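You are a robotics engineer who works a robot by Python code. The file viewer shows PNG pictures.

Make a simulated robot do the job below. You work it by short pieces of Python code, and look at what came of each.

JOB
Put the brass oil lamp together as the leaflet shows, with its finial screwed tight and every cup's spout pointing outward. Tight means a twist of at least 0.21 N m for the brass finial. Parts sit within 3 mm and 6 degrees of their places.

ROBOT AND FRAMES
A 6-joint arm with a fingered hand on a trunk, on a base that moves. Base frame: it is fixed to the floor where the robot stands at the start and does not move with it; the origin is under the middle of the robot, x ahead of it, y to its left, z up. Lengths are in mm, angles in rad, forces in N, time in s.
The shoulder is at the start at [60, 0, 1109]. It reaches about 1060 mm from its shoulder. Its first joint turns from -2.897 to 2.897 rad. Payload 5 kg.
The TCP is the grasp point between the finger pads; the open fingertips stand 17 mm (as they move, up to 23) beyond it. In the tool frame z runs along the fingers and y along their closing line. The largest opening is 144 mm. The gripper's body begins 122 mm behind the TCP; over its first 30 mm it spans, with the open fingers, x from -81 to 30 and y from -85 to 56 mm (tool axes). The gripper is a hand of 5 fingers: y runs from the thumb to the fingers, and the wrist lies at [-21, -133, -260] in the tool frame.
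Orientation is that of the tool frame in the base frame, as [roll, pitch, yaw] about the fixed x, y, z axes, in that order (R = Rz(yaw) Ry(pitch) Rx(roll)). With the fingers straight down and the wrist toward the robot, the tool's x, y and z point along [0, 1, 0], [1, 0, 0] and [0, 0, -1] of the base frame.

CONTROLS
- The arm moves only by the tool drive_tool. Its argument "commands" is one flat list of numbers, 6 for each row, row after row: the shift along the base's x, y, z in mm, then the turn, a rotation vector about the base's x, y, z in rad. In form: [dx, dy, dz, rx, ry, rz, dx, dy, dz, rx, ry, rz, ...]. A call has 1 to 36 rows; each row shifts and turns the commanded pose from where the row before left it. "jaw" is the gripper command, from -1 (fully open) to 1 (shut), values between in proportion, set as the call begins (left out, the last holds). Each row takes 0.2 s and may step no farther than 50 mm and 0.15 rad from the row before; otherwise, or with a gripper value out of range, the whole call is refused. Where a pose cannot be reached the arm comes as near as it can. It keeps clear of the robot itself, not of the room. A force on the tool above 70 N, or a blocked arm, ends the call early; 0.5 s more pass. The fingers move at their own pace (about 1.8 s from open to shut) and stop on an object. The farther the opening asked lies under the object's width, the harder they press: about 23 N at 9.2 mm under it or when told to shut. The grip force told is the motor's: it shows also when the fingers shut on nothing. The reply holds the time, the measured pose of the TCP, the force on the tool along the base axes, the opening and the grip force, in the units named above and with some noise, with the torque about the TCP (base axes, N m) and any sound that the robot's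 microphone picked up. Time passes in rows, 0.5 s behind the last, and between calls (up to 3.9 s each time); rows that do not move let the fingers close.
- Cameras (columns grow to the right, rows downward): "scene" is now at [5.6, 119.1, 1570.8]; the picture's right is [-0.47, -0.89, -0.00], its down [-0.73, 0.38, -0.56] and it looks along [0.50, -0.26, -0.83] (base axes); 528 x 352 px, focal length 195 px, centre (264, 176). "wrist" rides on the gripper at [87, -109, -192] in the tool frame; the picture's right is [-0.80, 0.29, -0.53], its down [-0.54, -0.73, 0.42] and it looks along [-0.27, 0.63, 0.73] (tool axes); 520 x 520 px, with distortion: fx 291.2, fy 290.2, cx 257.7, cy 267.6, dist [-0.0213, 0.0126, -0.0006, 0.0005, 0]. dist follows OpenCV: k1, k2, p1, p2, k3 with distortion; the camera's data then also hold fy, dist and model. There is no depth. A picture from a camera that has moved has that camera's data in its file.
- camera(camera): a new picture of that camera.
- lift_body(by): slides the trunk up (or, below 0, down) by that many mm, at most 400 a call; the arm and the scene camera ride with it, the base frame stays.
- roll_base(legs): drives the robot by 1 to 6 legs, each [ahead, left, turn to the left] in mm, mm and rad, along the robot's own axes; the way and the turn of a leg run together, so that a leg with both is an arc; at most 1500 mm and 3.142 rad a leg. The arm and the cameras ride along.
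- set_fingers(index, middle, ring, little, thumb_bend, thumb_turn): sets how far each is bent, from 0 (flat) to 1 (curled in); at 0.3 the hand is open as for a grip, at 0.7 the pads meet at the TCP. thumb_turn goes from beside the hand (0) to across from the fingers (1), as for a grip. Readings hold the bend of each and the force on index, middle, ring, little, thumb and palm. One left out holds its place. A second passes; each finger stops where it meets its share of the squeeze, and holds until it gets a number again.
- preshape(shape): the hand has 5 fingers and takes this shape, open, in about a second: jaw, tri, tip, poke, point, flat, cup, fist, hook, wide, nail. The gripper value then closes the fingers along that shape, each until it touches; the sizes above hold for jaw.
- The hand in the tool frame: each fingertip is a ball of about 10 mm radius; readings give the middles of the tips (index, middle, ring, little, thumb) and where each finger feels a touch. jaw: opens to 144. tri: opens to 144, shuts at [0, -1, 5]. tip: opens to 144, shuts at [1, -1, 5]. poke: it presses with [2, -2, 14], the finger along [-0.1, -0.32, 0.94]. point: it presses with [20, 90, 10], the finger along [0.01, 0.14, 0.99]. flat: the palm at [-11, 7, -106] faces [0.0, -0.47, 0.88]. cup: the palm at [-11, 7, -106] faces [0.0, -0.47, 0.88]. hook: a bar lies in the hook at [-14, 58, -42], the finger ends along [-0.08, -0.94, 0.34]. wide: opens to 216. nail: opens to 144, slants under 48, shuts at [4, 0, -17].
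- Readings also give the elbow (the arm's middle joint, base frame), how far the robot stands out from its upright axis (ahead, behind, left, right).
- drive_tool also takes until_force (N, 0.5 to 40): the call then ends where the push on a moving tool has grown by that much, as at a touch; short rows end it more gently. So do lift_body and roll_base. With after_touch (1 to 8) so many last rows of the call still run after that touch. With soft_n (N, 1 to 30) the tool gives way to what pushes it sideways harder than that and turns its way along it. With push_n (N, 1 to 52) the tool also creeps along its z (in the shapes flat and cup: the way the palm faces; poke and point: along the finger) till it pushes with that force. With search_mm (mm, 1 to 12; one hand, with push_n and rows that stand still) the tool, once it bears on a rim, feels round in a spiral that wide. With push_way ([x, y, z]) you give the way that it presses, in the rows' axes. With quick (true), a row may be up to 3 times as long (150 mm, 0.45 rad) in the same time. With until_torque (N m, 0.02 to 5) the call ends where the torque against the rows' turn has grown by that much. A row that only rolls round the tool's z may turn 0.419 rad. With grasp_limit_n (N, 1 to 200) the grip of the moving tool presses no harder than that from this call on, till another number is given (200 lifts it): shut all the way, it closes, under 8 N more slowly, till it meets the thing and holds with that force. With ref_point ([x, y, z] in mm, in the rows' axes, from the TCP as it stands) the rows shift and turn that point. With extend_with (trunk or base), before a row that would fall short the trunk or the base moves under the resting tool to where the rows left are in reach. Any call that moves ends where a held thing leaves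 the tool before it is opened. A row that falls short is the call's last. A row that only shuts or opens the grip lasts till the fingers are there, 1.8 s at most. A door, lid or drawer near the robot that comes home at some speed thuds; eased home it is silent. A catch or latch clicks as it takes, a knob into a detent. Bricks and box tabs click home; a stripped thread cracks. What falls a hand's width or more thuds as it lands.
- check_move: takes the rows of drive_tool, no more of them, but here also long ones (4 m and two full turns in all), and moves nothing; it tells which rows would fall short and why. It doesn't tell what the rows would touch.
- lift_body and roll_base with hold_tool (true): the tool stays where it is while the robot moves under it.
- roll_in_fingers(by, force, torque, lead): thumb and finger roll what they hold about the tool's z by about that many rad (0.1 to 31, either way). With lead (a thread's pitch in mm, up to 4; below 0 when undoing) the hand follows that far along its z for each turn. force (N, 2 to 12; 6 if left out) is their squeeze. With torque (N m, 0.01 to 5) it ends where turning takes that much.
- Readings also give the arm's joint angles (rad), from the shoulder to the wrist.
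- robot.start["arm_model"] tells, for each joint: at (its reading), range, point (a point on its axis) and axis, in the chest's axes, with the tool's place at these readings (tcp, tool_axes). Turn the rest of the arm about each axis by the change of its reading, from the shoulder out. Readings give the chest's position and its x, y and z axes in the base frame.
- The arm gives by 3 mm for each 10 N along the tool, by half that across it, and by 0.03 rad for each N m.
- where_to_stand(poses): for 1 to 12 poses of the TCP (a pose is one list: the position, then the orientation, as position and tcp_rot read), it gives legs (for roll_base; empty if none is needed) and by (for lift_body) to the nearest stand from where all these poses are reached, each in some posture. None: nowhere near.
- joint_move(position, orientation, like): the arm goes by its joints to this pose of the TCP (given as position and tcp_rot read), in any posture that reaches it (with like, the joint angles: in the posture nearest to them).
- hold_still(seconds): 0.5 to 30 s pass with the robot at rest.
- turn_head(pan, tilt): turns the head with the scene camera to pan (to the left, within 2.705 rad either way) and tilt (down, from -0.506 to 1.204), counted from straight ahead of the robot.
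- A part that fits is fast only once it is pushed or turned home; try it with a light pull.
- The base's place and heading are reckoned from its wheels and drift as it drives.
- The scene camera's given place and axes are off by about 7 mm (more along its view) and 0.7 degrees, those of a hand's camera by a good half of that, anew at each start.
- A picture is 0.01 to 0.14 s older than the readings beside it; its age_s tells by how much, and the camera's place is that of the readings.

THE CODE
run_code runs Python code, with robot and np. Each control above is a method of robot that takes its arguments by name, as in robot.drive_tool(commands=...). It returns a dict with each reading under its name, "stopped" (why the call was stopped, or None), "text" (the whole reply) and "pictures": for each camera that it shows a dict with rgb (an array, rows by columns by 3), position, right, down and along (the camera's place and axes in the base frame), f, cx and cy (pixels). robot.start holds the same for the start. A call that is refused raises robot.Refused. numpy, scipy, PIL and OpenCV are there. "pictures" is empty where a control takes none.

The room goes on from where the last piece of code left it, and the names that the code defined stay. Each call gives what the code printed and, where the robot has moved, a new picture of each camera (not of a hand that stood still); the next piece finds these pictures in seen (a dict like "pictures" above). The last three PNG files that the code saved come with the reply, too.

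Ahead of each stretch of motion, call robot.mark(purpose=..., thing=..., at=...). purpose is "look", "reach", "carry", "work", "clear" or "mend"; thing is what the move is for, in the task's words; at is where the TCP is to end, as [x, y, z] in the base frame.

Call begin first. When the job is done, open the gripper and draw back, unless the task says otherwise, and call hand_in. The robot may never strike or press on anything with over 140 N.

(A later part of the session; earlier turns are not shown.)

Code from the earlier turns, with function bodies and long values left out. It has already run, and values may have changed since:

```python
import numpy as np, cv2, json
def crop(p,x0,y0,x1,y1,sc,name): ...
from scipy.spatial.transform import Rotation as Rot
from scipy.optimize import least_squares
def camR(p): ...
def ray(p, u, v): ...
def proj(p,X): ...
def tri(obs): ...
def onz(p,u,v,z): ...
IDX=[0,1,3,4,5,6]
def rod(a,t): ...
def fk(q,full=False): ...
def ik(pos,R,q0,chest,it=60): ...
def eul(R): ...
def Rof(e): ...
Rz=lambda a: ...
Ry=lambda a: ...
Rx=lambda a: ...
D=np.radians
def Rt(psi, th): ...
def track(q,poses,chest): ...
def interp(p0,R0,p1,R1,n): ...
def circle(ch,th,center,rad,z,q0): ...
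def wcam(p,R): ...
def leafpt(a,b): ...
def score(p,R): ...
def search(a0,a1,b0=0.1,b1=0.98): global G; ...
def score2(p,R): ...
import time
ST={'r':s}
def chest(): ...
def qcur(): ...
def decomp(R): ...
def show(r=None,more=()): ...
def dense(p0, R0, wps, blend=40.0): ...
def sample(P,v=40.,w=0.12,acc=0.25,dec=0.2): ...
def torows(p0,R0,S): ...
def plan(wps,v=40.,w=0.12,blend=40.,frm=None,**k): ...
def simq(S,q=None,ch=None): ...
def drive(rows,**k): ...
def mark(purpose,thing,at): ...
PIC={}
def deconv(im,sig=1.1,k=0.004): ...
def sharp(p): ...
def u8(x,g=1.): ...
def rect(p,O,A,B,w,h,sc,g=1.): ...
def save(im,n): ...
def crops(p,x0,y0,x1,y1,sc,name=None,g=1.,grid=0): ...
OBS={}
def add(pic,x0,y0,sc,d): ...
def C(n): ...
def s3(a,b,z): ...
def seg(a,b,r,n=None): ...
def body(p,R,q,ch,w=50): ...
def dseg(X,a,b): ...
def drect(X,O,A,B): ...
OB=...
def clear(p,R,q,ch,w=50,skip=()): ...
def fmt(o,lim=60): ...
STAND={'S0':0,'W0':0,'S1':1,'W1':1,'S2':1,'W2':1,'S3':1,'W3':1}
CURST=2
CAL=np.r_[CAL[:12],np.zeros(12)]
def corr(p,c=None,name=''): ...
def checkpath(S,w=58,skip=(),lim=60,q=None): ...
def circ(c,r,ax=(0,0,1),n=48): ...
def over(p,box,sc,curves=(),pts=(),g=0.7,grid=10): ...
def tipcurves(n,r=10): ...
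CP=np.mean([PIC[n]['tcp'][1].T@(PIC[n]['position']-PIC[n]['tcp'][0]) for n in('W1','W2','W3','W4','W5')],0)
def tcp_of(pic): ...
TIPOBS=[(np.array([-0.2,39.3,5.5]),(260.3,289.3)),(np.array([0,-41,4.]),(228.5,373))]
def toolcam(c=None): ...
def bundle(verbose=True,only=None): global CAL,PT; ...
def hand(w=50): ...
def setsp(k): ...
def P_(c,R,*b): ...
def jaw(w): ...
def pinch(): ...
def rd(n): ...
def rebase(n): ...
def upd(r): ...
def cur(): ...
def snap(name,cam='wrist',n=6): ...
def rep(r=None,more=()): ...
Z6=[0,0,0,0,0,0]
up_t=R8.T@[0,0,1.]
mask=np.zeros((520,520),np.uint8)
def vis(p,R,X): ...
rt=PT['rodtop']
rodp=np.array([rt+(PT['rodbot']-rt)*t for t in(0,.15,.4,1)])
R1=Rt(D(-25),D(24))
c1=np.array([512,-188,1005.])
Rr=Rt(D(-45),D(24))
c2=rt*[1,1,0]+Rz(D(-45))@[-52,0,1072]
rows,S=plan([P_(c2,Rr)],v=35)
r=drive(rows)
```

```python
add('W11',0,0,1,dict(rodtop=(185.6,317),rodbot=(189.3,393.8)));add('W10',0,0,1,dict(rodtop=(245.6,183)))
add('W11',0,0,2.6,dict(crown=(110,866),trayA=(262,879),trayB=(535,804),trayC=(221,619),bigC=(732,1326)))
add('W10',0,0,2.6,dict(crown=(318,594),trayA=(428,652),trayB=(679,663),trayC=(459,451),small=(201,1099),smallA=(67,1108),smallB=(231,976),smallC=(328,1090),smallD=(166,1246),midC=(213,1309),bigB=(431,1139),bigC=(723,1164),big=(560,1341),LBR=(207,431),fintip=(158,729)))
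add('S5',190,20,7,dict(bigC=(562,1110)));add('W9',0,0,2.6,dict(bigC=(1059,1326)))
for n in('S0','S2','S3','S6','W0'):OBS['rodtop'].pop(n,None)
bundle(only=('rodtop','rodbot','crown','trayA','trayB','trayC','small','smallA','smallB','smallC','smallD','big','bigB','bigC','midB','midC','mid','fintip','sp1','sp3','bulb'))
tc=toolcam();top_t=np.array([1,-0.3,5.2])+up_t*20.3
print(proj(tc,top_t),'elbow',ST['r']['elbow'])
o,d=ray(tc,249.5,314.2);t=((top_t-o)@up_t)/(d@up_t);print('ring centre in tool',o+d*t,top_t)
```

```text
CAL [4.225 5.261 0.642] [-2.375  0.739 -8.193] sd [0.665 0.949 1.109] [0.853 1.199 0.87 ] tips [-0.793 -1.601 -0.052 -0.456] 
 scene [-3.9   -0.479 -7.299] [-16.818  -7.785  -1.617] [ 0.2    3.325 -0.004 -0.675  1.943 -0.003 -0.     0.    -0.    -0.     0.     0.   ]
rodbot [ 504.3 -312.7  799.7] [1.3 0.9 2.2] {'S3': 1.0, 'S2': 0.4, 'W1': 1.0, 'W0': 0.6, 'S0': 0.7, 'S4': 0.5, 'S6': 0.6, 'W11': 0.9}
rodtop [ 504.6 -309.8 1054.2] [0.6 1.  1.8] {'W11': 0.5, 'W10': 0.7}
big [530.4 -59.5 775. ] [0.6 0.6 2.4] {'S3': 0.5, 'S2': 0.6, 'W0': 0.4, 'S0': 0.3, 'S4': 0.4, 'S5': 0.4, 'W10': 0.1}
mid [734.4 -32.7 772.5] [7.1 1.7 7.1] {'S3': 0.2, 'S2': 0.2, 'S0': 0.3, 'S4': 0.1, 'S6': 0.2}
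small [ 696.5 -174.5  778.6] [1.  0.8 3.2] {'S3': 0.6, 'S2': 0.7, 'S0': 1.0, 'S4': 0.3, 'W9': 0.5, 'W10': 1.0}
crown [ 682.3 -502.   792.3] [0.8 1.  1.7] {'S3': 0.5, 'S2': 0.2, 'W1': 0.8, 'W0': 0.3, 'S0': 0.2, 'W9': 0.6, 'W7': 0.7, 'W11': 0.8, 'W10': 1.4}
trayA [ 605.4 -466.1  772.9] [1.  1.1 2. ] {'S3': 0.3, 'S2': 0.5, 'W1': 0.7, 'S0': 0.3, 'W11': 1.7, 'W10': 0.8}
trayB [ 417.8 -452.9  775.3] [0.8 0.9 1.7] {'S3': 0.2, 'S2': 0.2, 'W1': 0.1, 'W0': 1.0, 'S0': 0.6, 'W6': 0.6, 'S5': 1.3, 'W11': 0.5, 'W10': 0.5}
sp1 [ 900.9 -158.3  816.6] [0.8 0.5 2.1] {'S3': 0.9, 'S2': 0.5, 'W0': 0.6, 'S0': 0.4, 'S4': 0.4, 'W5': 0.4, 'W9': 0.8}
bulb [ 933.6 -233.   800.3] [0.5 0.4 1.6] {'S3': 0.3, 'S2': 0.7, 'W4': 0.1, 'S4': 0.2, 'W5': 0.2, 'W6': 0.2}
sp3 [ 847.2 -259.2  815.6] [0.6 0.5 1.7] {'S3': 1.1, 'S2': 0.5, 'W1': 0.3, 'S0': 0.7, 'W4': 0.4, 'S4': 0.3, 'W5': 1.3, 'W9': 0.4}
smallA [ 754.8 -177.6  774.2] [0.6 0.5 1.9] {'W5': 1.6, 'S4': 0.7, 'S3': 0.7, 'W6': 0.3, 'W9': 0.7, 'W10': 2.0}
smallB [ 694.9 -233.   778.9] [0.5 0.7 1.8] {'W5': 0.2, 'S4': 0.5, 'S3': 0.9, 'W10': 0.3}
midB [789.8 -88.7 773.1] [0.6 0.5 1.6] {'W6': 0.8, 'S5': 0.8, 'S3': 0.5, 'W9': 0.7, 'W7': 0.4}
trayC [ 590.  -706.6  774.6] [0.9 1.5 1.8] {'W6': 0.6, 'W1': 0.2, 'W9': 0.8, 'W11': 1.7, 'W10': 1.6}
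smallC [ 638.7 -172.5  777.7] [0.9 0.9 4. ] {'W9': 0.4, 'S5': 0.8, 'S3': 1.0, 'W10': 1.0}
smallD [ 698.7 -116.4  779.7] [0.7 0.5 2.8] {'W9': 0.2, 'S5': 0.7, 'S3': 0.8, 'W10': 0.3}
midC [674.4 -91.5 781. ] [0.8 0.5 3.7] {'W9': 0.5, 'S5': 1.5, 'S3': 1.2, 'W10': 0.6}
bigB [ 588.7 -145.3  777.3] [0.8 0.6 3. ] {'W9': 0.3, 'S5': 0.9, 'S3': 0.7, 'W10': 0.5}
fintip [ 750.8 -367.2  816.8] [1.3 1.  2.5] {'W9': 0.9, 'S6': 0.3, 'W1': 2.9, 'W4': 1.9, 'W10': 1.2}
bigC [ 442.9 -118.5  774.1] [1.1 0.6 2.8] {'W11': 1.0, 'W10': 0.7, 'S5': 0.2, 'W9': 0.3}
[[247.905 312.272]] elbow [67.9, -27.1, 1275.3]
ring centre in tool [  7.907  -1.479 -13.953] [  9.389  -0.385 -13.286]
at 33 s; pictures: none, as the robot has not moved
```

```python
PERR={}
def pe(p,e,tcp):
    Z=Rot.from_rotvec(e[3:]).as_matrix();o=dict(p);R=Z@camR(p)
    o.update(position=tcp+Z@(p['position']-tcp)+e[:3],right=R[:,0],down=R[:,1],along=R[:,2]);return o
def Cb(n):
    c=C(n)
    return pe(c,PERR[n],PIC[n]['tcp'][0]) if n in PERR else c
SAMEZ=[['small','smallA','smallB','smallC','smallD','midB','midC','bigB','bigC','big','mid'],['trayA','trayB','trayC'],['sp1','sp3']]
SAMEXY=[('rodtop','rodbot')]
def bundle(only=None,wonly=False):
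    global CAL,PT,SDS
    O={k:{n:uv for n,uv in v.items() if not(wonly and n[0]=='S')} for k,v in OBS.items()}
    names=[k for k in O if len(O[k])>1];pics=sorted({n for k in names for n in O[k]});wp=[n for n in pics if n[0]=='W' and n!='W0']
    X0=np.array([PT[k] if k in PT else tri([(C(n),*uv) for n,uv in O[k].items()])[0] for k in names])
    sig=np.array([3,3,3,.005,.005,.005,5,5,7,.01,.01,.01]+[6,6,.006]*4);NC=24;NP=6*len(wp);sp=np.array([.7,.7,.7,.0015,.0015,.0015])
    II={n:[i for i,k in enumerate(names) if n in O[k]] for n in pics};UV={n:np.array([O[names[i]][n] for i in II[n]]) for n in pics}
    ix={k:i for i,k in enumerate(names)};tcw=wcam(np.zeros(3),np.eye(3))
    def cam(n,x):
        c=corr(PIC[n],x[:NC],n)
        if n in wp: j=NC+6*wp.index(n);c=pe(c,x[j:j+6],PIC[n]['tcp'][0])
        return c
    def pic_r(n,x): return ((proj(cam(n,x),x[NC+NP:].reshape(-1,3)[II[n]])-UV[n])/(0.4 if n[0]=='W' else 0.8)).ravel()
    def pri(x):
        X=x[NC+NP:].reshape(-1,3);r=[x[:NC]/sig,((proj(corr(tcw,x[:NC]),[t[0] for t in TIPOBS])-[t[1] for t in TIPOBS])/1.5).ravel(),(x[NC:NC+NP].reshape(-1,6)/sp).ravel()]
        for g in SAMEZ:
            z=np.array([X[ix[k],2] for k in g if k in ix])
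            if len(z)>1:r.append((z-z.mean())/0.5)
        for a,b in SAMEXY:
            if a in ix and b in ix:r.append((X[ix[a],:2]-X[ix[b],:2])/0.5)
        return np.concatenate(r)
    x=np.r_[CAL,np.concatenate([PERR.get(n,np.zeros(6)) for n in wp]),X0.ravel()];N=len(x)
    def num(f,x,idx):
        r0=f(x);J=np.zeros((len(r0),N))
        for j in idx:
            y=x.copy();y[j]+=1e-5;J[:,j]=(f(y)-r0)/1e-5
        return r0,J
    for it in range(6):
        r,J=num(pri,x,range(N));RR=[r];JJ=[J]
        for n in pics:
            idx=list(range(0,6) if n[0]=='W' else range(6,12));st=STAND.get(n,CURST)
            if st!=CURST:idx+=list(range(12+3*st,15+3*st))
            if n in wp:j=NC+6*wp.index(n);idx+=list(range(j,j+6))
            idx+=[NC+NP+3*i+k for i in II[n] for k in range(3)]
            r,J=num(lambda y:pic_r(n,y),x,idx);w=(1+(r/1.5)**2)**-0.25;RR.append(r*w);JJ.append(J*w[:,None])
        r=np.concatenate(RR);J=np.vstack(JJ);H=J.T@J;x=x-np.linalg.solve(H+1e-9*np.eye(N),J.T@r)
    sd=np.sqrt(np.diag(np.linalg.inv(H+1e-9*np.eye(N))));CAL=x[:NC];X=x[NC+NP:].reshape(-1,3)
    for j,n in enumerate(wp):PERR[n]=x[NC+6*j:NC+6*j+6]
    PT.update(dict(zip(names,X)));print('CAL',CAL[:3].round(2),(CAL[3:6]*1000).round(1),'sd',sd[:3].round(1),(sd[3:6]*1000).round(1),'stands',CAL[12:].round(3))
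    for i,k in enumerate(names):
        if only is None or k in only: print(k,X[i].round(1),sd[NC+NP+3*i:NC+NP+3+3*i].round(1),{n:round(float(np.linalg.norm(proj(Cb(n),X[i])[0]-uv)),1) for n,uv in O[k].items() if n[0]=='W'})
t0=time.time()
bundle(only=('rodtop','rodbot','crown','trayA','trayB','trayC','small','big','bigB','bigC','midB','midC','mid','fintip','sp1','sp3','bulb','plate','LBL'))
for n,e in PERR.items():print(n,e[:3].round(1),(e[3:]*1000).round(1))
print(time.time()-t0)
tc=toolcam();o,d=ray(tc,249.5,314.2);t=((top_t-o)@up_t)/(d@up_t);print('ring centre in tool',o+d*t,top_t)
print('rod top by W11 alone',onz(C('W11'),185.6,317,PT['rodtop'][2]),onz(C('W11'),189.3,393.8,PT['rodbot'][2]))
```

```text
CAL [ 3.69  4.14 -0.11] [-3.1  2.3 -8.8] sd [0.6 0.9 1.2] [0.9 1.  1.1] stands [-0.276  3.704 -0.005 -1.021  1.905 -0.003 -0.     0.    -0.    -0.     0.     0.   ]
LBL [ 829.6 -302.4  763. ] [0.8 0.6 1.8] {'W1': 0.5, 'W0': 0.7, 'W4': 0.7, 'W9': 1.0}
rodbot [ 504.5 -312.   799.8] [0.7 0.7 1.7] {'W1': 0.9, 'W0': 0.8, 'W11': 0.6}
rodtop [ 504.5 -311.7 1052.5] [0.6 0.8 1.7] {'W11': 0.3, 'W10': 0.2}
big [529.3 -59.6 775.4] [0.7 0.7 1.6] {'W0': 0.2, 'W10': 0.1}
mid [731.5 -32.9 775.4] [2.6 1.8 1.6] {}
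small [ 697.1 -175.3  775.4] [0.6 0.6 1.6] {'W9': 0.2, 'W10': 0.2}
crown [ 682.3 -501.4  793.9] [0.7 0.8 1.6] {'W1': 0.7, 'W0': 0.1, 'W9': 0.2, 'W7': 0.4, 'W11': 0.3, 'W10': 0.1}
trayA [ 605.1 -465.6  775.2] [0.8 0.9 1.7] {'W1': 0.6, 'W11': 1.0, 'W10': 1.1}
trayB [ 417.7 -452.7  775.7] [0.8 0.8 1.6] {'W1': 0.3, 'W0': 0.8, 'W6': 0.9, 'W11': 0.8, 'W10': 0.3}
sp1 [ 901.9 -158.3  816.7] [0.7 0.6 1.7] {'W0': 0.6, 'W5': 0.2, 'W9': 0.3}
bulb [ 933.9 -233.   801.4] [0.6 0.5 1.6] {'W4': 0.2, 'W5': 0.2, 'W6': 0.1}
sp3 [ 848.  -259.1  816.6] [0.6 0.5 1.6] {'W1': 0.4, 'W4': 0.8, 'W5': 0.9, 'W9': 0.1}
plate [1021.8 -311.8  759.9] [0.7 0.9 1.9] {'W5': 0.1, 'W6': 0.3, 'W9': 0.8, 'W7': 0.1}
midB [790.5 -89.1 775.6] [0.6 0.5 1.6] {'W6': 0.2, 'W9': 0.3, 'W7': 0.1}
trayC [ 590.2 -706.8  775.5] [0.9 1.1 1.7] {'W6': 0.6, 'W1': 0.2, 'W9': 0.6, 'W11': 1.0, 'W10': 0.5}
midC [674.8 -91.6 775.5] [0.6 0.6 1.6] {'W9': 0.3, 'W10': 0.3}
bigB [ 588.3 -145.7  775.3] [0.6 0.6 1.6] {'W9': 0.1, 'W10': 0.1}
fintip [ 751.6 -367.8  816. ] [0.7 0.7 1.9] {'W9': 1.0, 'W1': 2.0, 'W4': 1.6, 'W10': 2.7}
bigC [ 442.9 -118.3  775.3] [0.7 0.7 1.6] {'W11': 0.3, 'W10': 0.5, 'W9': 0.1}
W1 [-0.1  0.1  0.4] [ 0.2 -0.9  0. ]
W10 [-0.8 -0.2 -1.4] [ 1.3  1.7 -0. ]
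W11 [0.6 0.1 0.3] [ 2.2 -0.4  1.2]
W2 [ 0.6  0.2 -0.3] [-0.3 -0.7  0.6]
W3 [-0.5 -0.1  0. ] [ 0.4 -0.  -0.4]
W4 [-0.3 -0.7  1.2] [-0.1  0.1  0.1]
W5 [ 0.2  0.2 -0.8] [-0.4 -0.8 -0.6]
W6 [-0.1 -0.  -0.5] [ 0.  -0.7  0.8]
W7 [-0.5 -0.   0.4] [-0.4  0.5 -0.5]
W9 [0.8 0.3 0.6] [-0.7 -0.7  0.2]
1.504880666732788
ring centre in tool [  8.327  -0.652 -13.766] [  9.389  -0.385 -13.286]
rod top by W11 alone [ 503.929 -311.474 1052.518] [ 503.094 -311.996  799.786]
at 33 s; pictures: none, as the robot has not moved
```

```python
ROD=np.array([504.3,-311.7,0.]);ZT=759.5
OB['rod']=(ROD+[0,0,800],ROD+[0,0,1046],6.5)
Rr=Rt(D(-45),D(24.3))
c0=pinch()
rows,S=plan([P_((c0+ROD+[0,0,c0[2]])/2*[1,1,0]+[0,0,1088],Rr,20),P_(ROD+[0,0,1081],Rr)],v=18)
r=drive(rows);rep(r)
def descend(c,R,step=5.,f=4.,**k):
    # lateral correction in the first rows, then straight down
    p0,R0=cur();p1=P_(c,R)[0];n=max(1,int(np.ceil(abs(p1[2]-p0[2])/step)))
    rows=np.zeros((n,6));rows[:,2]=(p1[2]-p0[2])/n;m=min(n,k.pop('m',1))
    rows[:m,:2]=(p1-p0)[:2]/m;rows[:m,3:]=Rot.from_matrix(R@R0.T).as_rotvec()/m
    if f:k['until_force']=f
    return drive(rows,**k)
r=descend(ROD+[0,0,1010],Rr,f=4);rep(r)
snap('W12')
crops(PIC['W12'],170,220,330,400,7,'a.png',0.8,10)
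```

```text
t 34.3 pinch [ 504.9 -312.1 1080.3] ang [-44.9  24.1  -0.1] F [-0.2, 0.4, -2.5] T [-0.02, 0.05, 0.0] w 39.7 g 12.0 ff [9.6, 0.0, 9.8, 0.0] tips [1.5, 28.7, 6.7] [1.3, -31.4, 4.0] stop None
   touch [[1.8, 21.6, 6.0], None, None, None, [0.9, -22.0, 3.3]]
t 37.7 pinch [ 504.3 -311.4 1010.3] ang [-44.9  24.1  -0.1] F [0.2, -0.1, -2.2] T [0.04, 0.08, 0.02] w 39.6 g 11.8 ff [9.9, 0.0, 9.9, 0.0] tips [1.5, 28.7, 6.7] [-0.2, -31.5, 3.9] stop None
   touch [[1.6, 22.0, 6.6], None, None, None, [-0.4, -22.1, 3.9]]
at 38 s; pictures: scene, wrist, a.png
```

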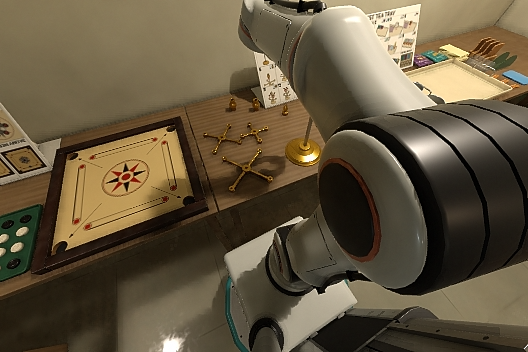

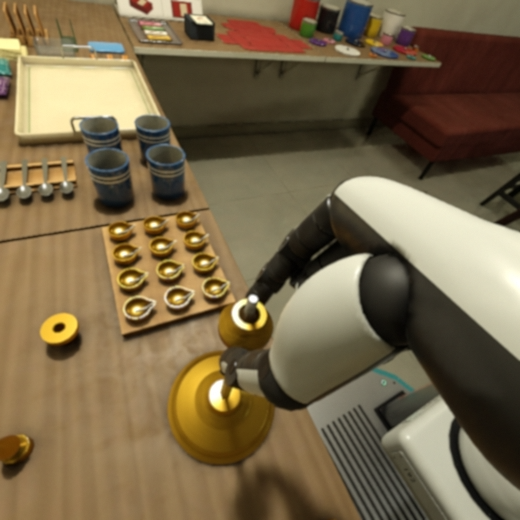

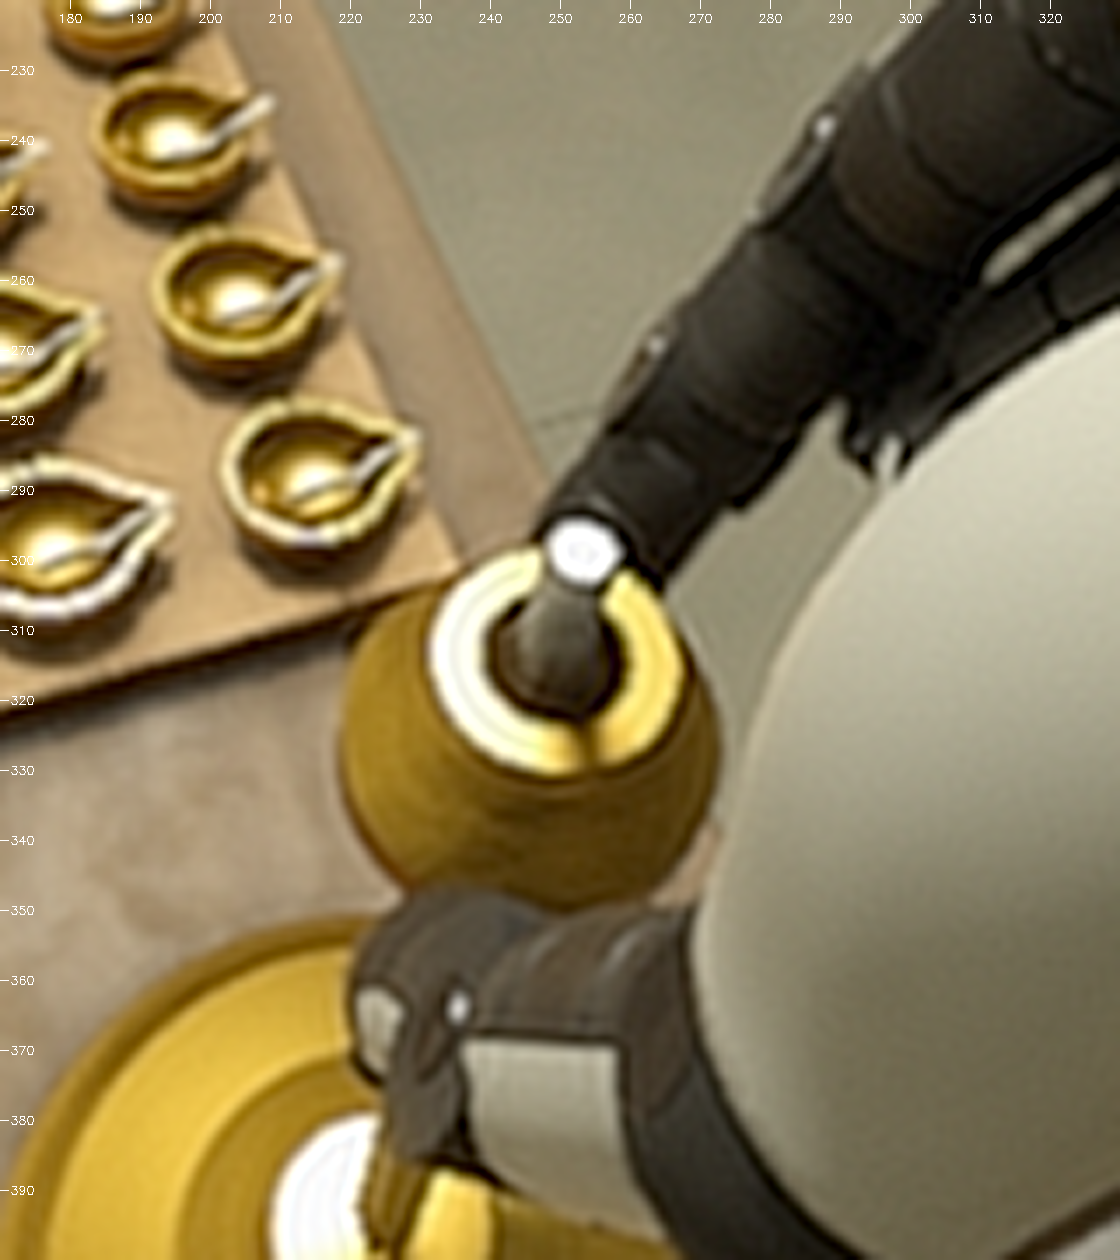

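```python
add('W12',0,0,1,dict(rodtop=(253.6,298.7)))
rows,S=plan([P_(ROD+[0,0,829],Rr)],v=16,acc=0.3,dec=0.25);checkpath(S,45)
r=drive(rows);rep(r)
snap('W13',n=10)
if np.hypot(*r['wrist_force'][:2])<5 and not r['stopped']:
    r=descend(pinch()*[1,1,0]+[0,0,813],cur()[1],step=2,f=3);rep(r)
snap('W14',n=10)
crops(PIC['W14'],130,0,400,400,3.5,'a.png',0.8,20)
```

```text
rows 15 ikerr 0.0 q end [ 0.24 -0.06  2.3  -1.23  1.33  2.36] min|q6| 1.33 q4 2.01 2.3 maxdq 0.05 clear {'rod': 14, 'table': 59}
t 41.2 pinch [ 503.5 -313.3  827. ] ang [-45.1  24.6   0.5] F [0.0, -0.1, -1.9] T [-0.01, 0.01, 0.01] w 37.6 g 12.0 ff [9.9, 0.0, 10.3, 0.0] tips [0.1, 27.8, 5.0] [-0.2, -31.5, 3.9] stop None
   touch [[2.1, 21.3, 6.0], None, None, None, [-0.7, -23.1, 5.6]]
t 43.1 pinch [ 503.8 -311.7  822.2] ang [-45.1  24.6   0.5] F [0.4, 0.4, -1.2] T [0.0, 0.04, -0.03] w 37.6 g 12.2 ff [9.9, 0.0, 10.5, 0.0] tips [0.1, 27.8, 5.0] [-0.2, -31.5, 3.9] stop stopped in row 7: the force on the tool changed by as much as was asked; the commanded pose now lies on the row's line, as far along as the tool got
   touch [[2.3, 20.7, 5.3], None, None, None, [-0.2, -23.0, 4.3]]
   stopped in row 7 the force on the tool changed by as much as was asked; the commanded pose now lies on the row's line, as far along as the tool got
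at 43 s; pictures: scene, wrist, a.png
```

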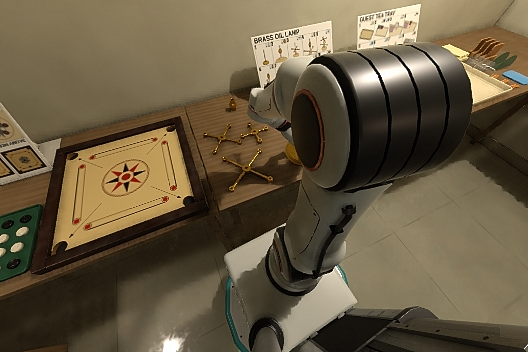

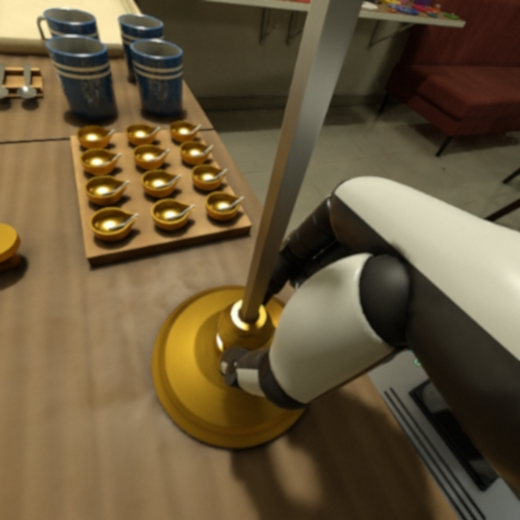

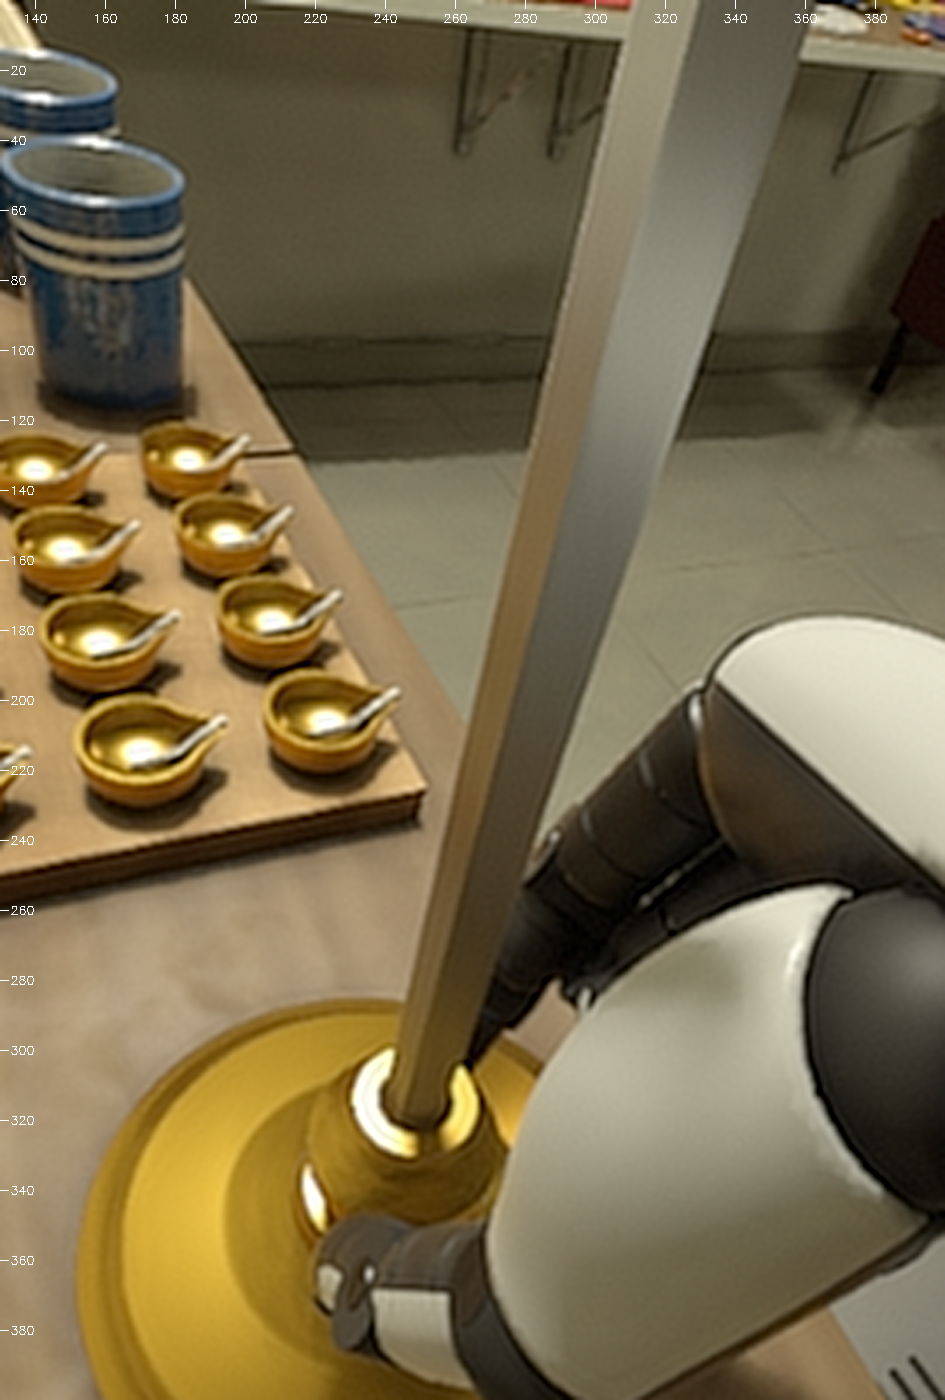

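```python
from scipy.ndimage import gaussian_filter1d,map_coordinates
def sqedges(c,cx,cy,a,yaw,z):
    K=np.array([Rz(yaw)@[sx*a/2,sy*a/2,0] for sx,sy in((1,-1),(1,1),(-1,1))])+[cx,cy,0]
    return [proj(c,np.c_[np.tile(k[:2],(len(z),1)),z]) for k in K]
def fitrod(n,zs,x0=None):
    c=C(n);im=PIC[n]['f32'];x=np.array(x0 or [ROD[0],ROD[1],10,D(-3)])
    for it,wd in enumerate((4,2.5,2)):
        Es=sqedges(c,*x,zs);obs=[]
        for e_i,E_ in enumerate(Es):
            for u,v in E_:
                if v<3:continue
                t=np.arange(-wd-2,wd+2.01,0.1);pr=np.stack([map_coordinates(im[...,k],[np.full_like(t,v-.5),u-.5+t],order=3,mode='nearest') for k in range(3)],1)
                g=np.linalg.norm(gaussian_filter1d(pr,4,axis=0,order=1),axis=1)[20:-20];j=g.argmax()
                if g[j]>0.35 and 0<j<len(g)-1:obs.append((e_i,u+t[20+j],v))
        obs=np.array(obs)
        def f(y):
            Es=sqedges(c,ROD[0]+y[0]*np.cos(D(-45)),ROD[1]+y[0]*np.sin(D(-45)),y[1],y[2],np.linspace(830,1030,60))
            return np.array([np.interp(v,Es[int(e)][::-1,1],Es[int(e)][::-1,0])-u+y[3]*(v-150)/150 for e,u,v in obs])
        o=least_squares(f,[0,10,x[3],0],loss='soft_l1',f_scale=0.3);y=o.x
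        x=np.array([ROD[0]+y[0]*np.cos(D(-45)),ROD[1]+y[0]*np.sin(D(-45)),y[1],y[2]])
    print(n,x[:3],np.degrees(x[3]),y[3],np.std(o.fun),np.bincount(obs[:,0].astype(int)))
for n in('W13','W14'):fitrod(n,np.arange(915,1005,4.))
print(np.degrees(np.arctan2(*(PT['trayA']-PT['trayB'])[[1,0]])),np.degrees(np.arctan2(*(PT['trayA']-PT['trayC'])[[1,0]]))-90)
for k,a in(('big',['bigB','bigC']),('small',['smallA','smallB','smallC','smallD'])):
    print(k,PT[k],[(round(np.linalg.norm(PT[j]-PT[k]),1),round(np.degrees(np.arctan2(*(PT[j]-PT[k])[[1,0]])),1)) for j in a])
crops(PIC['W10'],10,355,300,520,5,'a.png',0.8,20)
```

```text
W13 [ 504.549 -311.949    9.726] -10.421401718174092 0.27809929231837616 0.3964528517747834 [23 23 22]
W14 [ 504.58  -311.98     9.902] -10.303880514759186 0.33715323130590513 0.4676580009173185 [23 23 23]
-3.9127109092103605 -3.5308897477792414
big [529.268 -59.645 775.431] [(np.float64(104.3), np.float64(-55.6)), (np.float64(104.4), np.float64(-145.8))]
small [ 697.092 -175.291  775.434] [(np.float64(57.9), np.float64(-2.5)), (np.float64(58.6), np.float64(-92.8)), (np.float64(58.3), np.float64(177.9)), (np.float64(58.5), np.float64(88.0))]
at 43 s; pictures: a.png
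```

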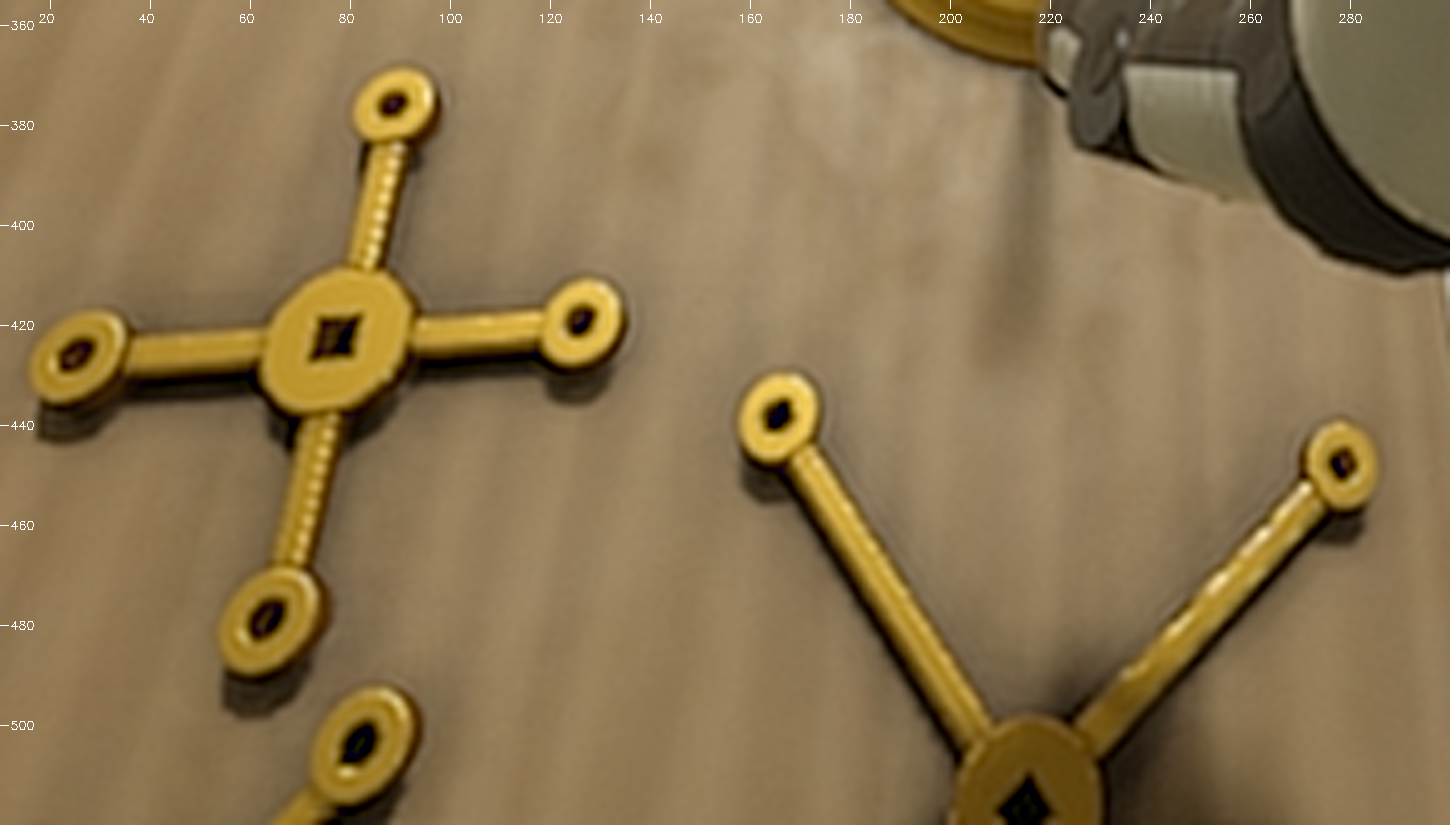

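```python
RYAW=D(-10.4)
OB['lampbase']=(ROD+[0,0,700],ROD+[0,0,701],98);OB['stack']=(ROD+[0,0,815],ROD+[0,0,822],22)
c0=pinch();back=lambda ps,d:Rz(ps)@[-d,0,0]
mark('clear','bulb-shaped spacer',c0+back(D(-45),45)+[0,0,25])
r=drive([Z6],jaw=jaw(60));rep(r)
Rg=Rt(D(-10.7),D(24));gbig=PT['big']*[1,1,0]+[0,0,770.8]
rows,S=plan([P_(c0+back(D(-45),60)+[0,0,30],Rr,40),P_(gbig+[-3,-12,62],Rg,25),P_(gbig+[0,0,42],Rg)],v=35);Q,E,m=checkpath(S,58)
mark('reach','large cross',gbig)
r=drive(rows);rep(r)
snap('W15',n=10);snap('S15','scene')
crops(PIC['W15'],0,0,520,520,2.6,'a.png',0.8)
```

```text
t 44.8 pinch [ 504.2 -311.7  821.8] ang [-45.1  24.6   0.5] F [0.2, 0.7, -0.6] T [-0.02, 0.02, -0.01] w 59.6 g 0.1 ff [0.1, 0.1, 0.1, 0.0] tips [-0.1, 40.5, 5.7] [0.6, -41.6, 4.2] stop None
   mean force [0.01, 0.19, -0.03]
rows 12 ikerr 0.0 q end [-0.46 -0.2   2.48 -1.22  1.37  2.44] min|q6| 1.32 q4 2.33 2.49 maxdq 0.1 clear {'rod': 21, 'lampbase': 22, 'stack': 6, 'table': 43}
t 47.5 pinch [529.4 -60.4 813.1] ang [-10.4  24.2  -0.6] F [0.2, -0.7, 0.1] T [-0.04, 0.03, -0.03] w 59.6 g 0.1 ff [0.0, 0.0, 0.1, 0.0] tips [-0.1, 40.5, 5.7] [0.6, -41.6, 4.2] stop None
at 48 s; pictures: scene, wrist, a.png
```

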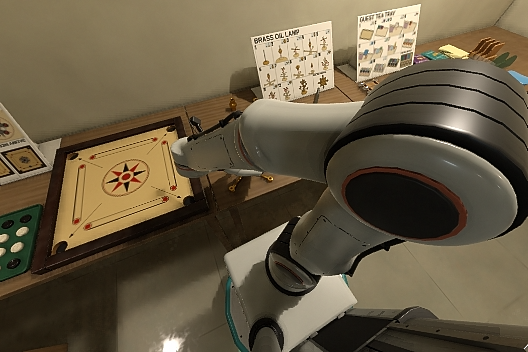

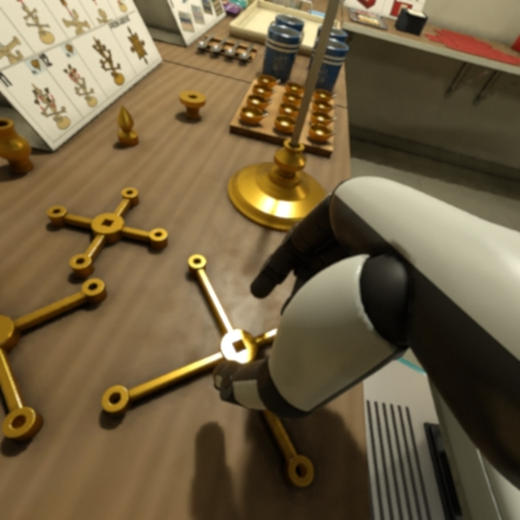

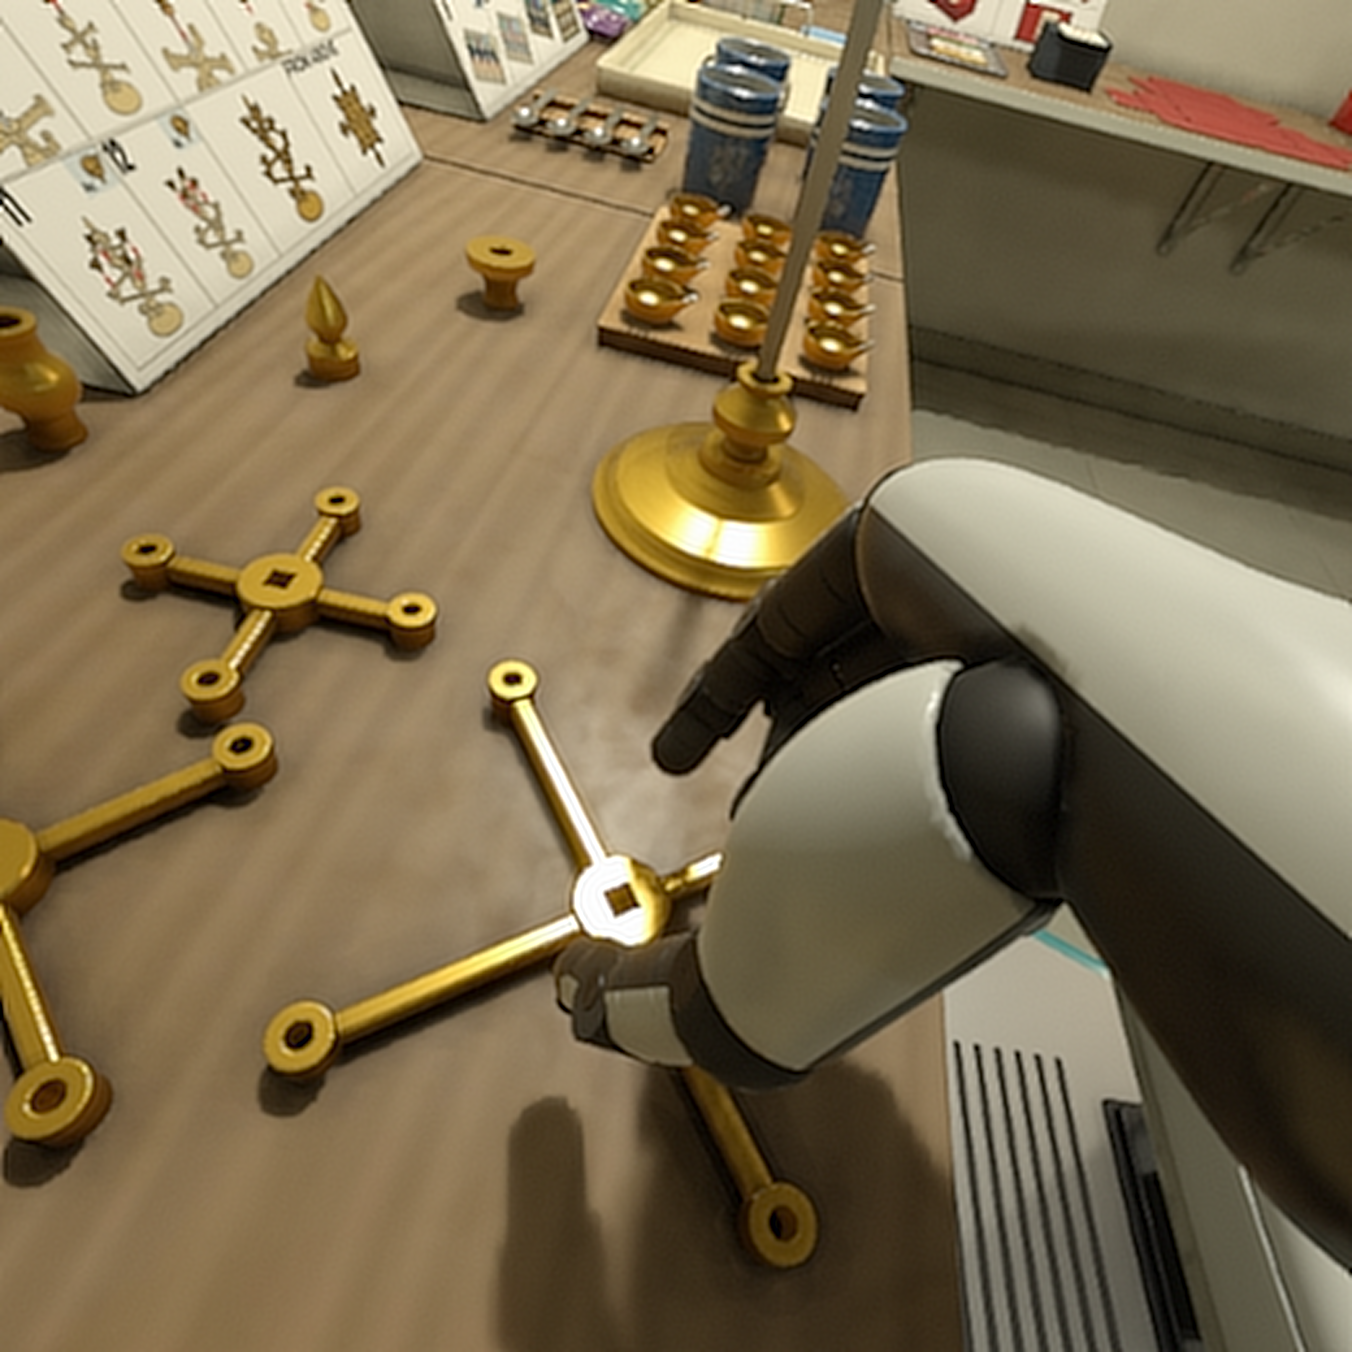

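```python
add('W15',0,0,2.6,dict(big=(621,900),bigB=(513,680),bigA=(300,1037),bigD=(781,1222),small=(280,580),smallA=(148,550),smallB=(337,500),smallC=(412,610),smallD=(209,681),midC=(242,745),midD=(50,1098),crown=(500,252),fintip=(320,274),trayA=(599,322),trayB=(865,393),LBL=(137,393),LBR=(424,157),sp3=(8,319)))
OBS['fintip']={k:v for k,v in OBS['fintip'].items() if k in('W15','W9','W1')}
bundle(only=('rodtop','rodbot','crown','small','big','bigB','bigC','midB','midC','fintip','sp1','sp3'))
def crossfit(c,uvs,z,Rr_):
    X=np.array([onz(c,u,v,z) for u,v in uvs]);ctr=X[0];o=X[1:]-ctr
    print('ctr',ctr,'r',np.linalg.norm(o,axis=1),'ang',np.degrees(np.arctan2(o[:,1],o[:,0])));return X
X=crossfit(C('W15'),[OBS[k]['W15'] for k in('big','bigB','bigA','bigD')],PT['big'][2],104)
print((X[1]+X[3])/2,onz(Cb('W15'),*OBS['midD']['W15'],775.5))
hb=PT['big'];cs=[circ(hb,17),circ(hb-[0,0,16],17),circ(PT['bigB'],10),circ(PT['small'],17),circ(PT['small']-[0,0,16],17),circ(PT['midC'],10),circ(PT['midC'],3.5),circ(PT['midC']-[0,0,16],10)]
save(over(Cb('W15'),(40,170,300,420),5,cs),'a.png')
save(np.hstack([crops(PIC['W15'],100,95,215,160,8,None,0.8,10)]),'b.png')
```

```text
CAL [3.59 4.2  0.57] [-2.9  2.3 -8.4] sd [0.6 0.9 1.2] [0.8 0.9 1. ] stands [-0.738  3.612 -0.004 -1.168  1.863 -0.003 -0.     0.    -0.    -0.     0.     0.   ]
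rodbot [ 504.6 -312.4  799.6] [0.6 0.7 1.7] {'W1': 0.9, 'W0': 0.7, 'W11': 0.6}
rodtop [ 504.6 -312.1 1052. ] [0.6 0.7 1.6] {'W11': 0.3, 'W10': 0.1, 'W12': 0.0}
big [529.6 -59.8 774.9] [0.6 0.6 1.6] {'W0': 0.2, 'W10': 0.4, 'W15': 0.4}
small [ 697.2 -175.9  775.2] [0.6 0.6 1.6] {'W9': 0.1, 'W10': 0.2, 'W15': 0.1}
crown [ 682.6 -501.9  793.2] [0.6 0.7 1.6] {'W1': 0.8, 'W0': 0.2, 'W9': 0.4, 'W7': 0.2, 'W11': 0.3, 'W10': 0.1, 'W15': 0.7}
sp1 [ 901.7 -158.8  817.2] [0.7 0.5 1.6] {'W0': 0.8, 'W5': 0.3, 'W9': 0.3}
sp3 [ 847.7 -259.6  817.3] [0.6 0.5 1.5] {'W1': 0.1, 'W4': 0.4, 'W5': 1.1, 'W9': 0.2, 'W15': 2.9}
midB [790.7 -89.7 775.2] [0.6 0.5 1.5] {'W6': 0.2, 'W9': 0.3, 'W7': 0.1}
midC [675.  -92.3 775.3] [0.6 0.5 1.6] {'W9': 0.3, 'W10': 0.3, 'W15': 0.2}
bigB [ 588.4 -146.3  775. ] [0.6 0.6 1.6] {'W9': 0.1, 'W10': 0.0, 'W15': 0.1}
fintip [ 751.2 -371.8  813.7] [0.7 0.9 1.6] {'W9': 0.1, 'W1': 0.5, 'W15': 0.3}
bigC [ 443.1 -118.9  774.9] [0.7 0.6 1.6] {'W11': 0.3, 'W10': 0.6, 'W9': 0.1}
ctr [530.33  -59.837 774.85 ] r [104.759 104.884 104.693] ang [-56.007  34.348 124.126]
[530.248 -59.932 774.85 ] [672.224  24.231 775.5  ]
at 48 s; pictures: a.png, b.png
```

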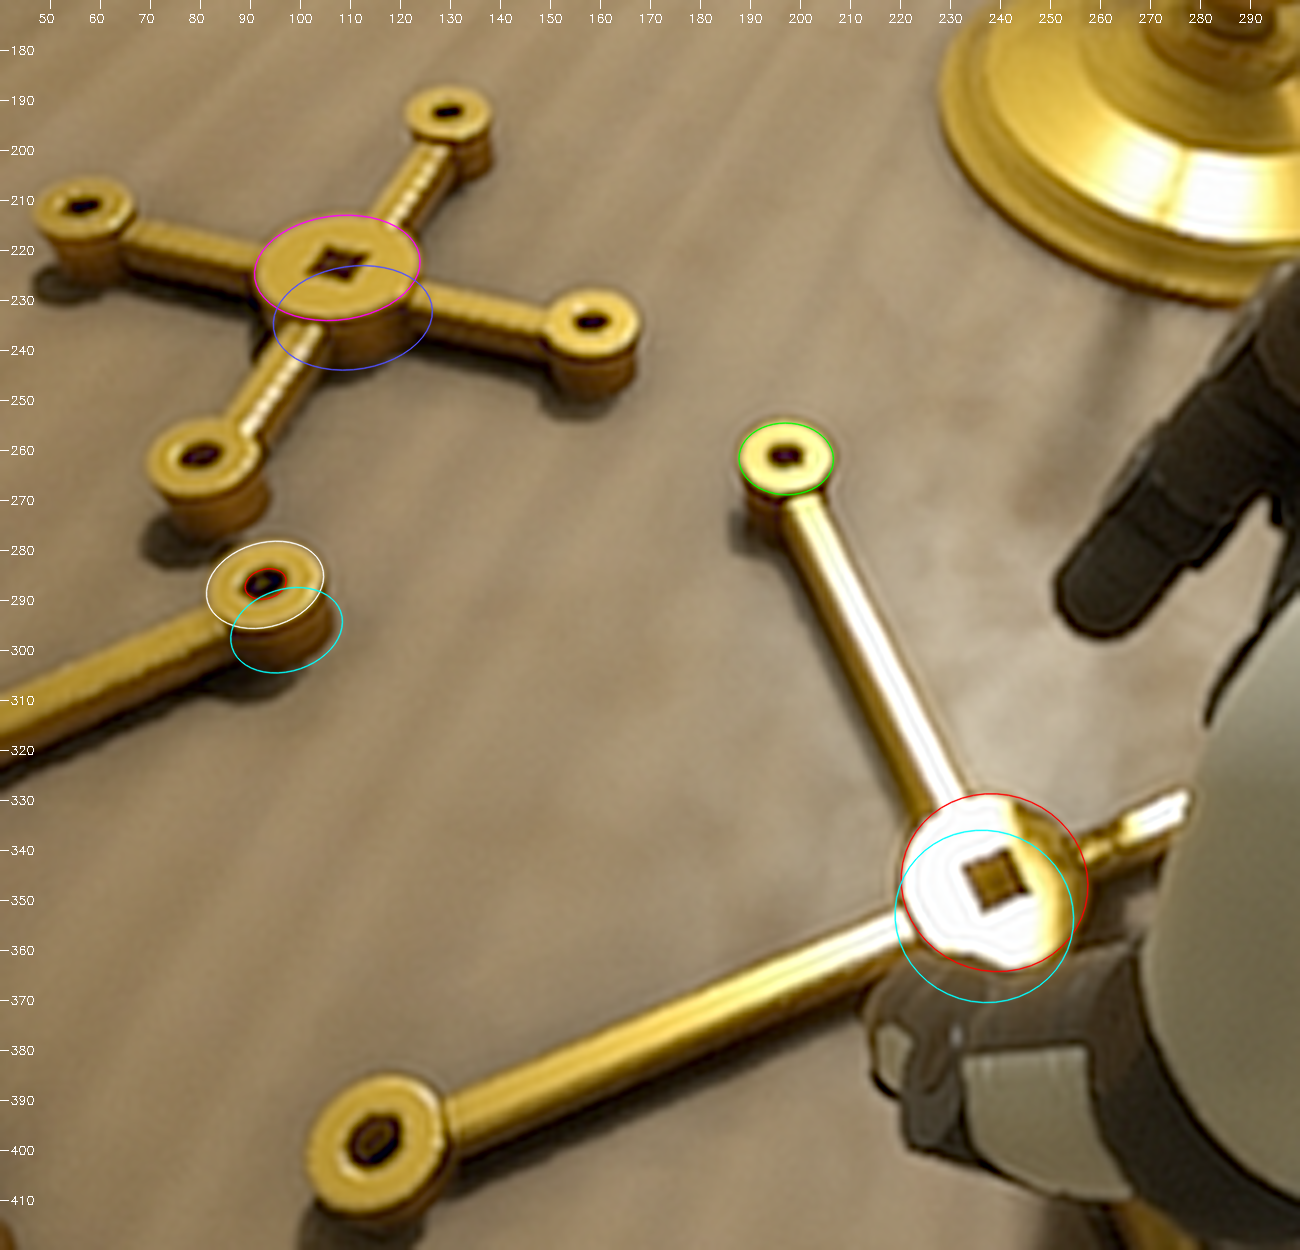

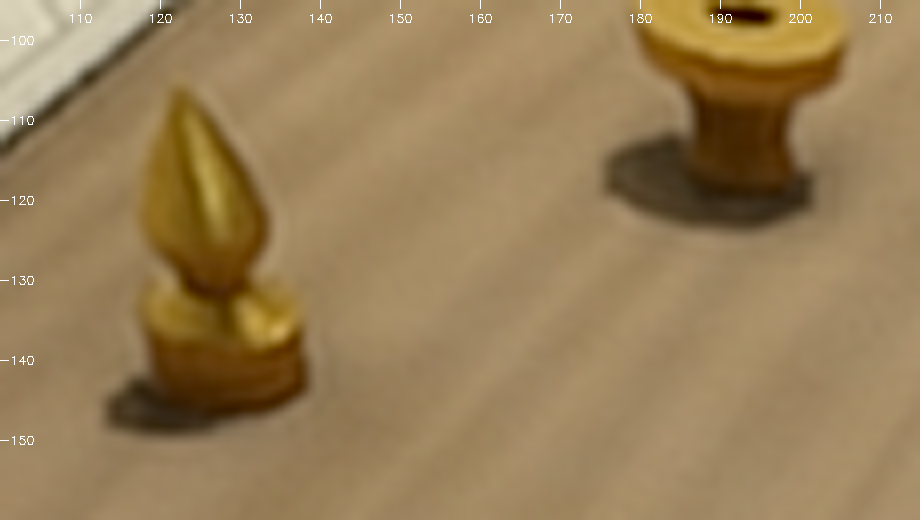

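```python
ZT=761.
Rg=Rt(D(-10.85),D(24));gbig=np.array([530.1,-59.9,769.])
r=descend(gbig,Rg,step=4.5,f=2.5,m=3,jaw=jaw(50));rep(r)
snap('W16')
cv,pt=tipcurves('W16',9)
save(over(C('W16'),(190,260,320,400),7,[circ(PT['big'],17)]+cv,[pinch()]),'a.png')
```

```text
t 50.1 pinch [528.9 -60.1 773.7] ang [-10.7  23.8   0.1] F [-0.4, -0.1, 0.3] T [-0.01, -0.02, 0.0] w 50.2 g 0.1 ff [0.0, 0.0, 0.0, 0.0] tips [-0.7, 34.5, 5.5] [-0.2, -36.7, 4.1] stop stopped in row 10: the force on the tool changed by as much as was asked; the commanded pose now lies on the row's line, as far along as the tool got
   stopped in row 10 the force on the tool changed by as much as was asked; the commanded pose now lies on the row's line, as far along as the tool got
at 50 s; pictures: scene, wrist, a.png
```

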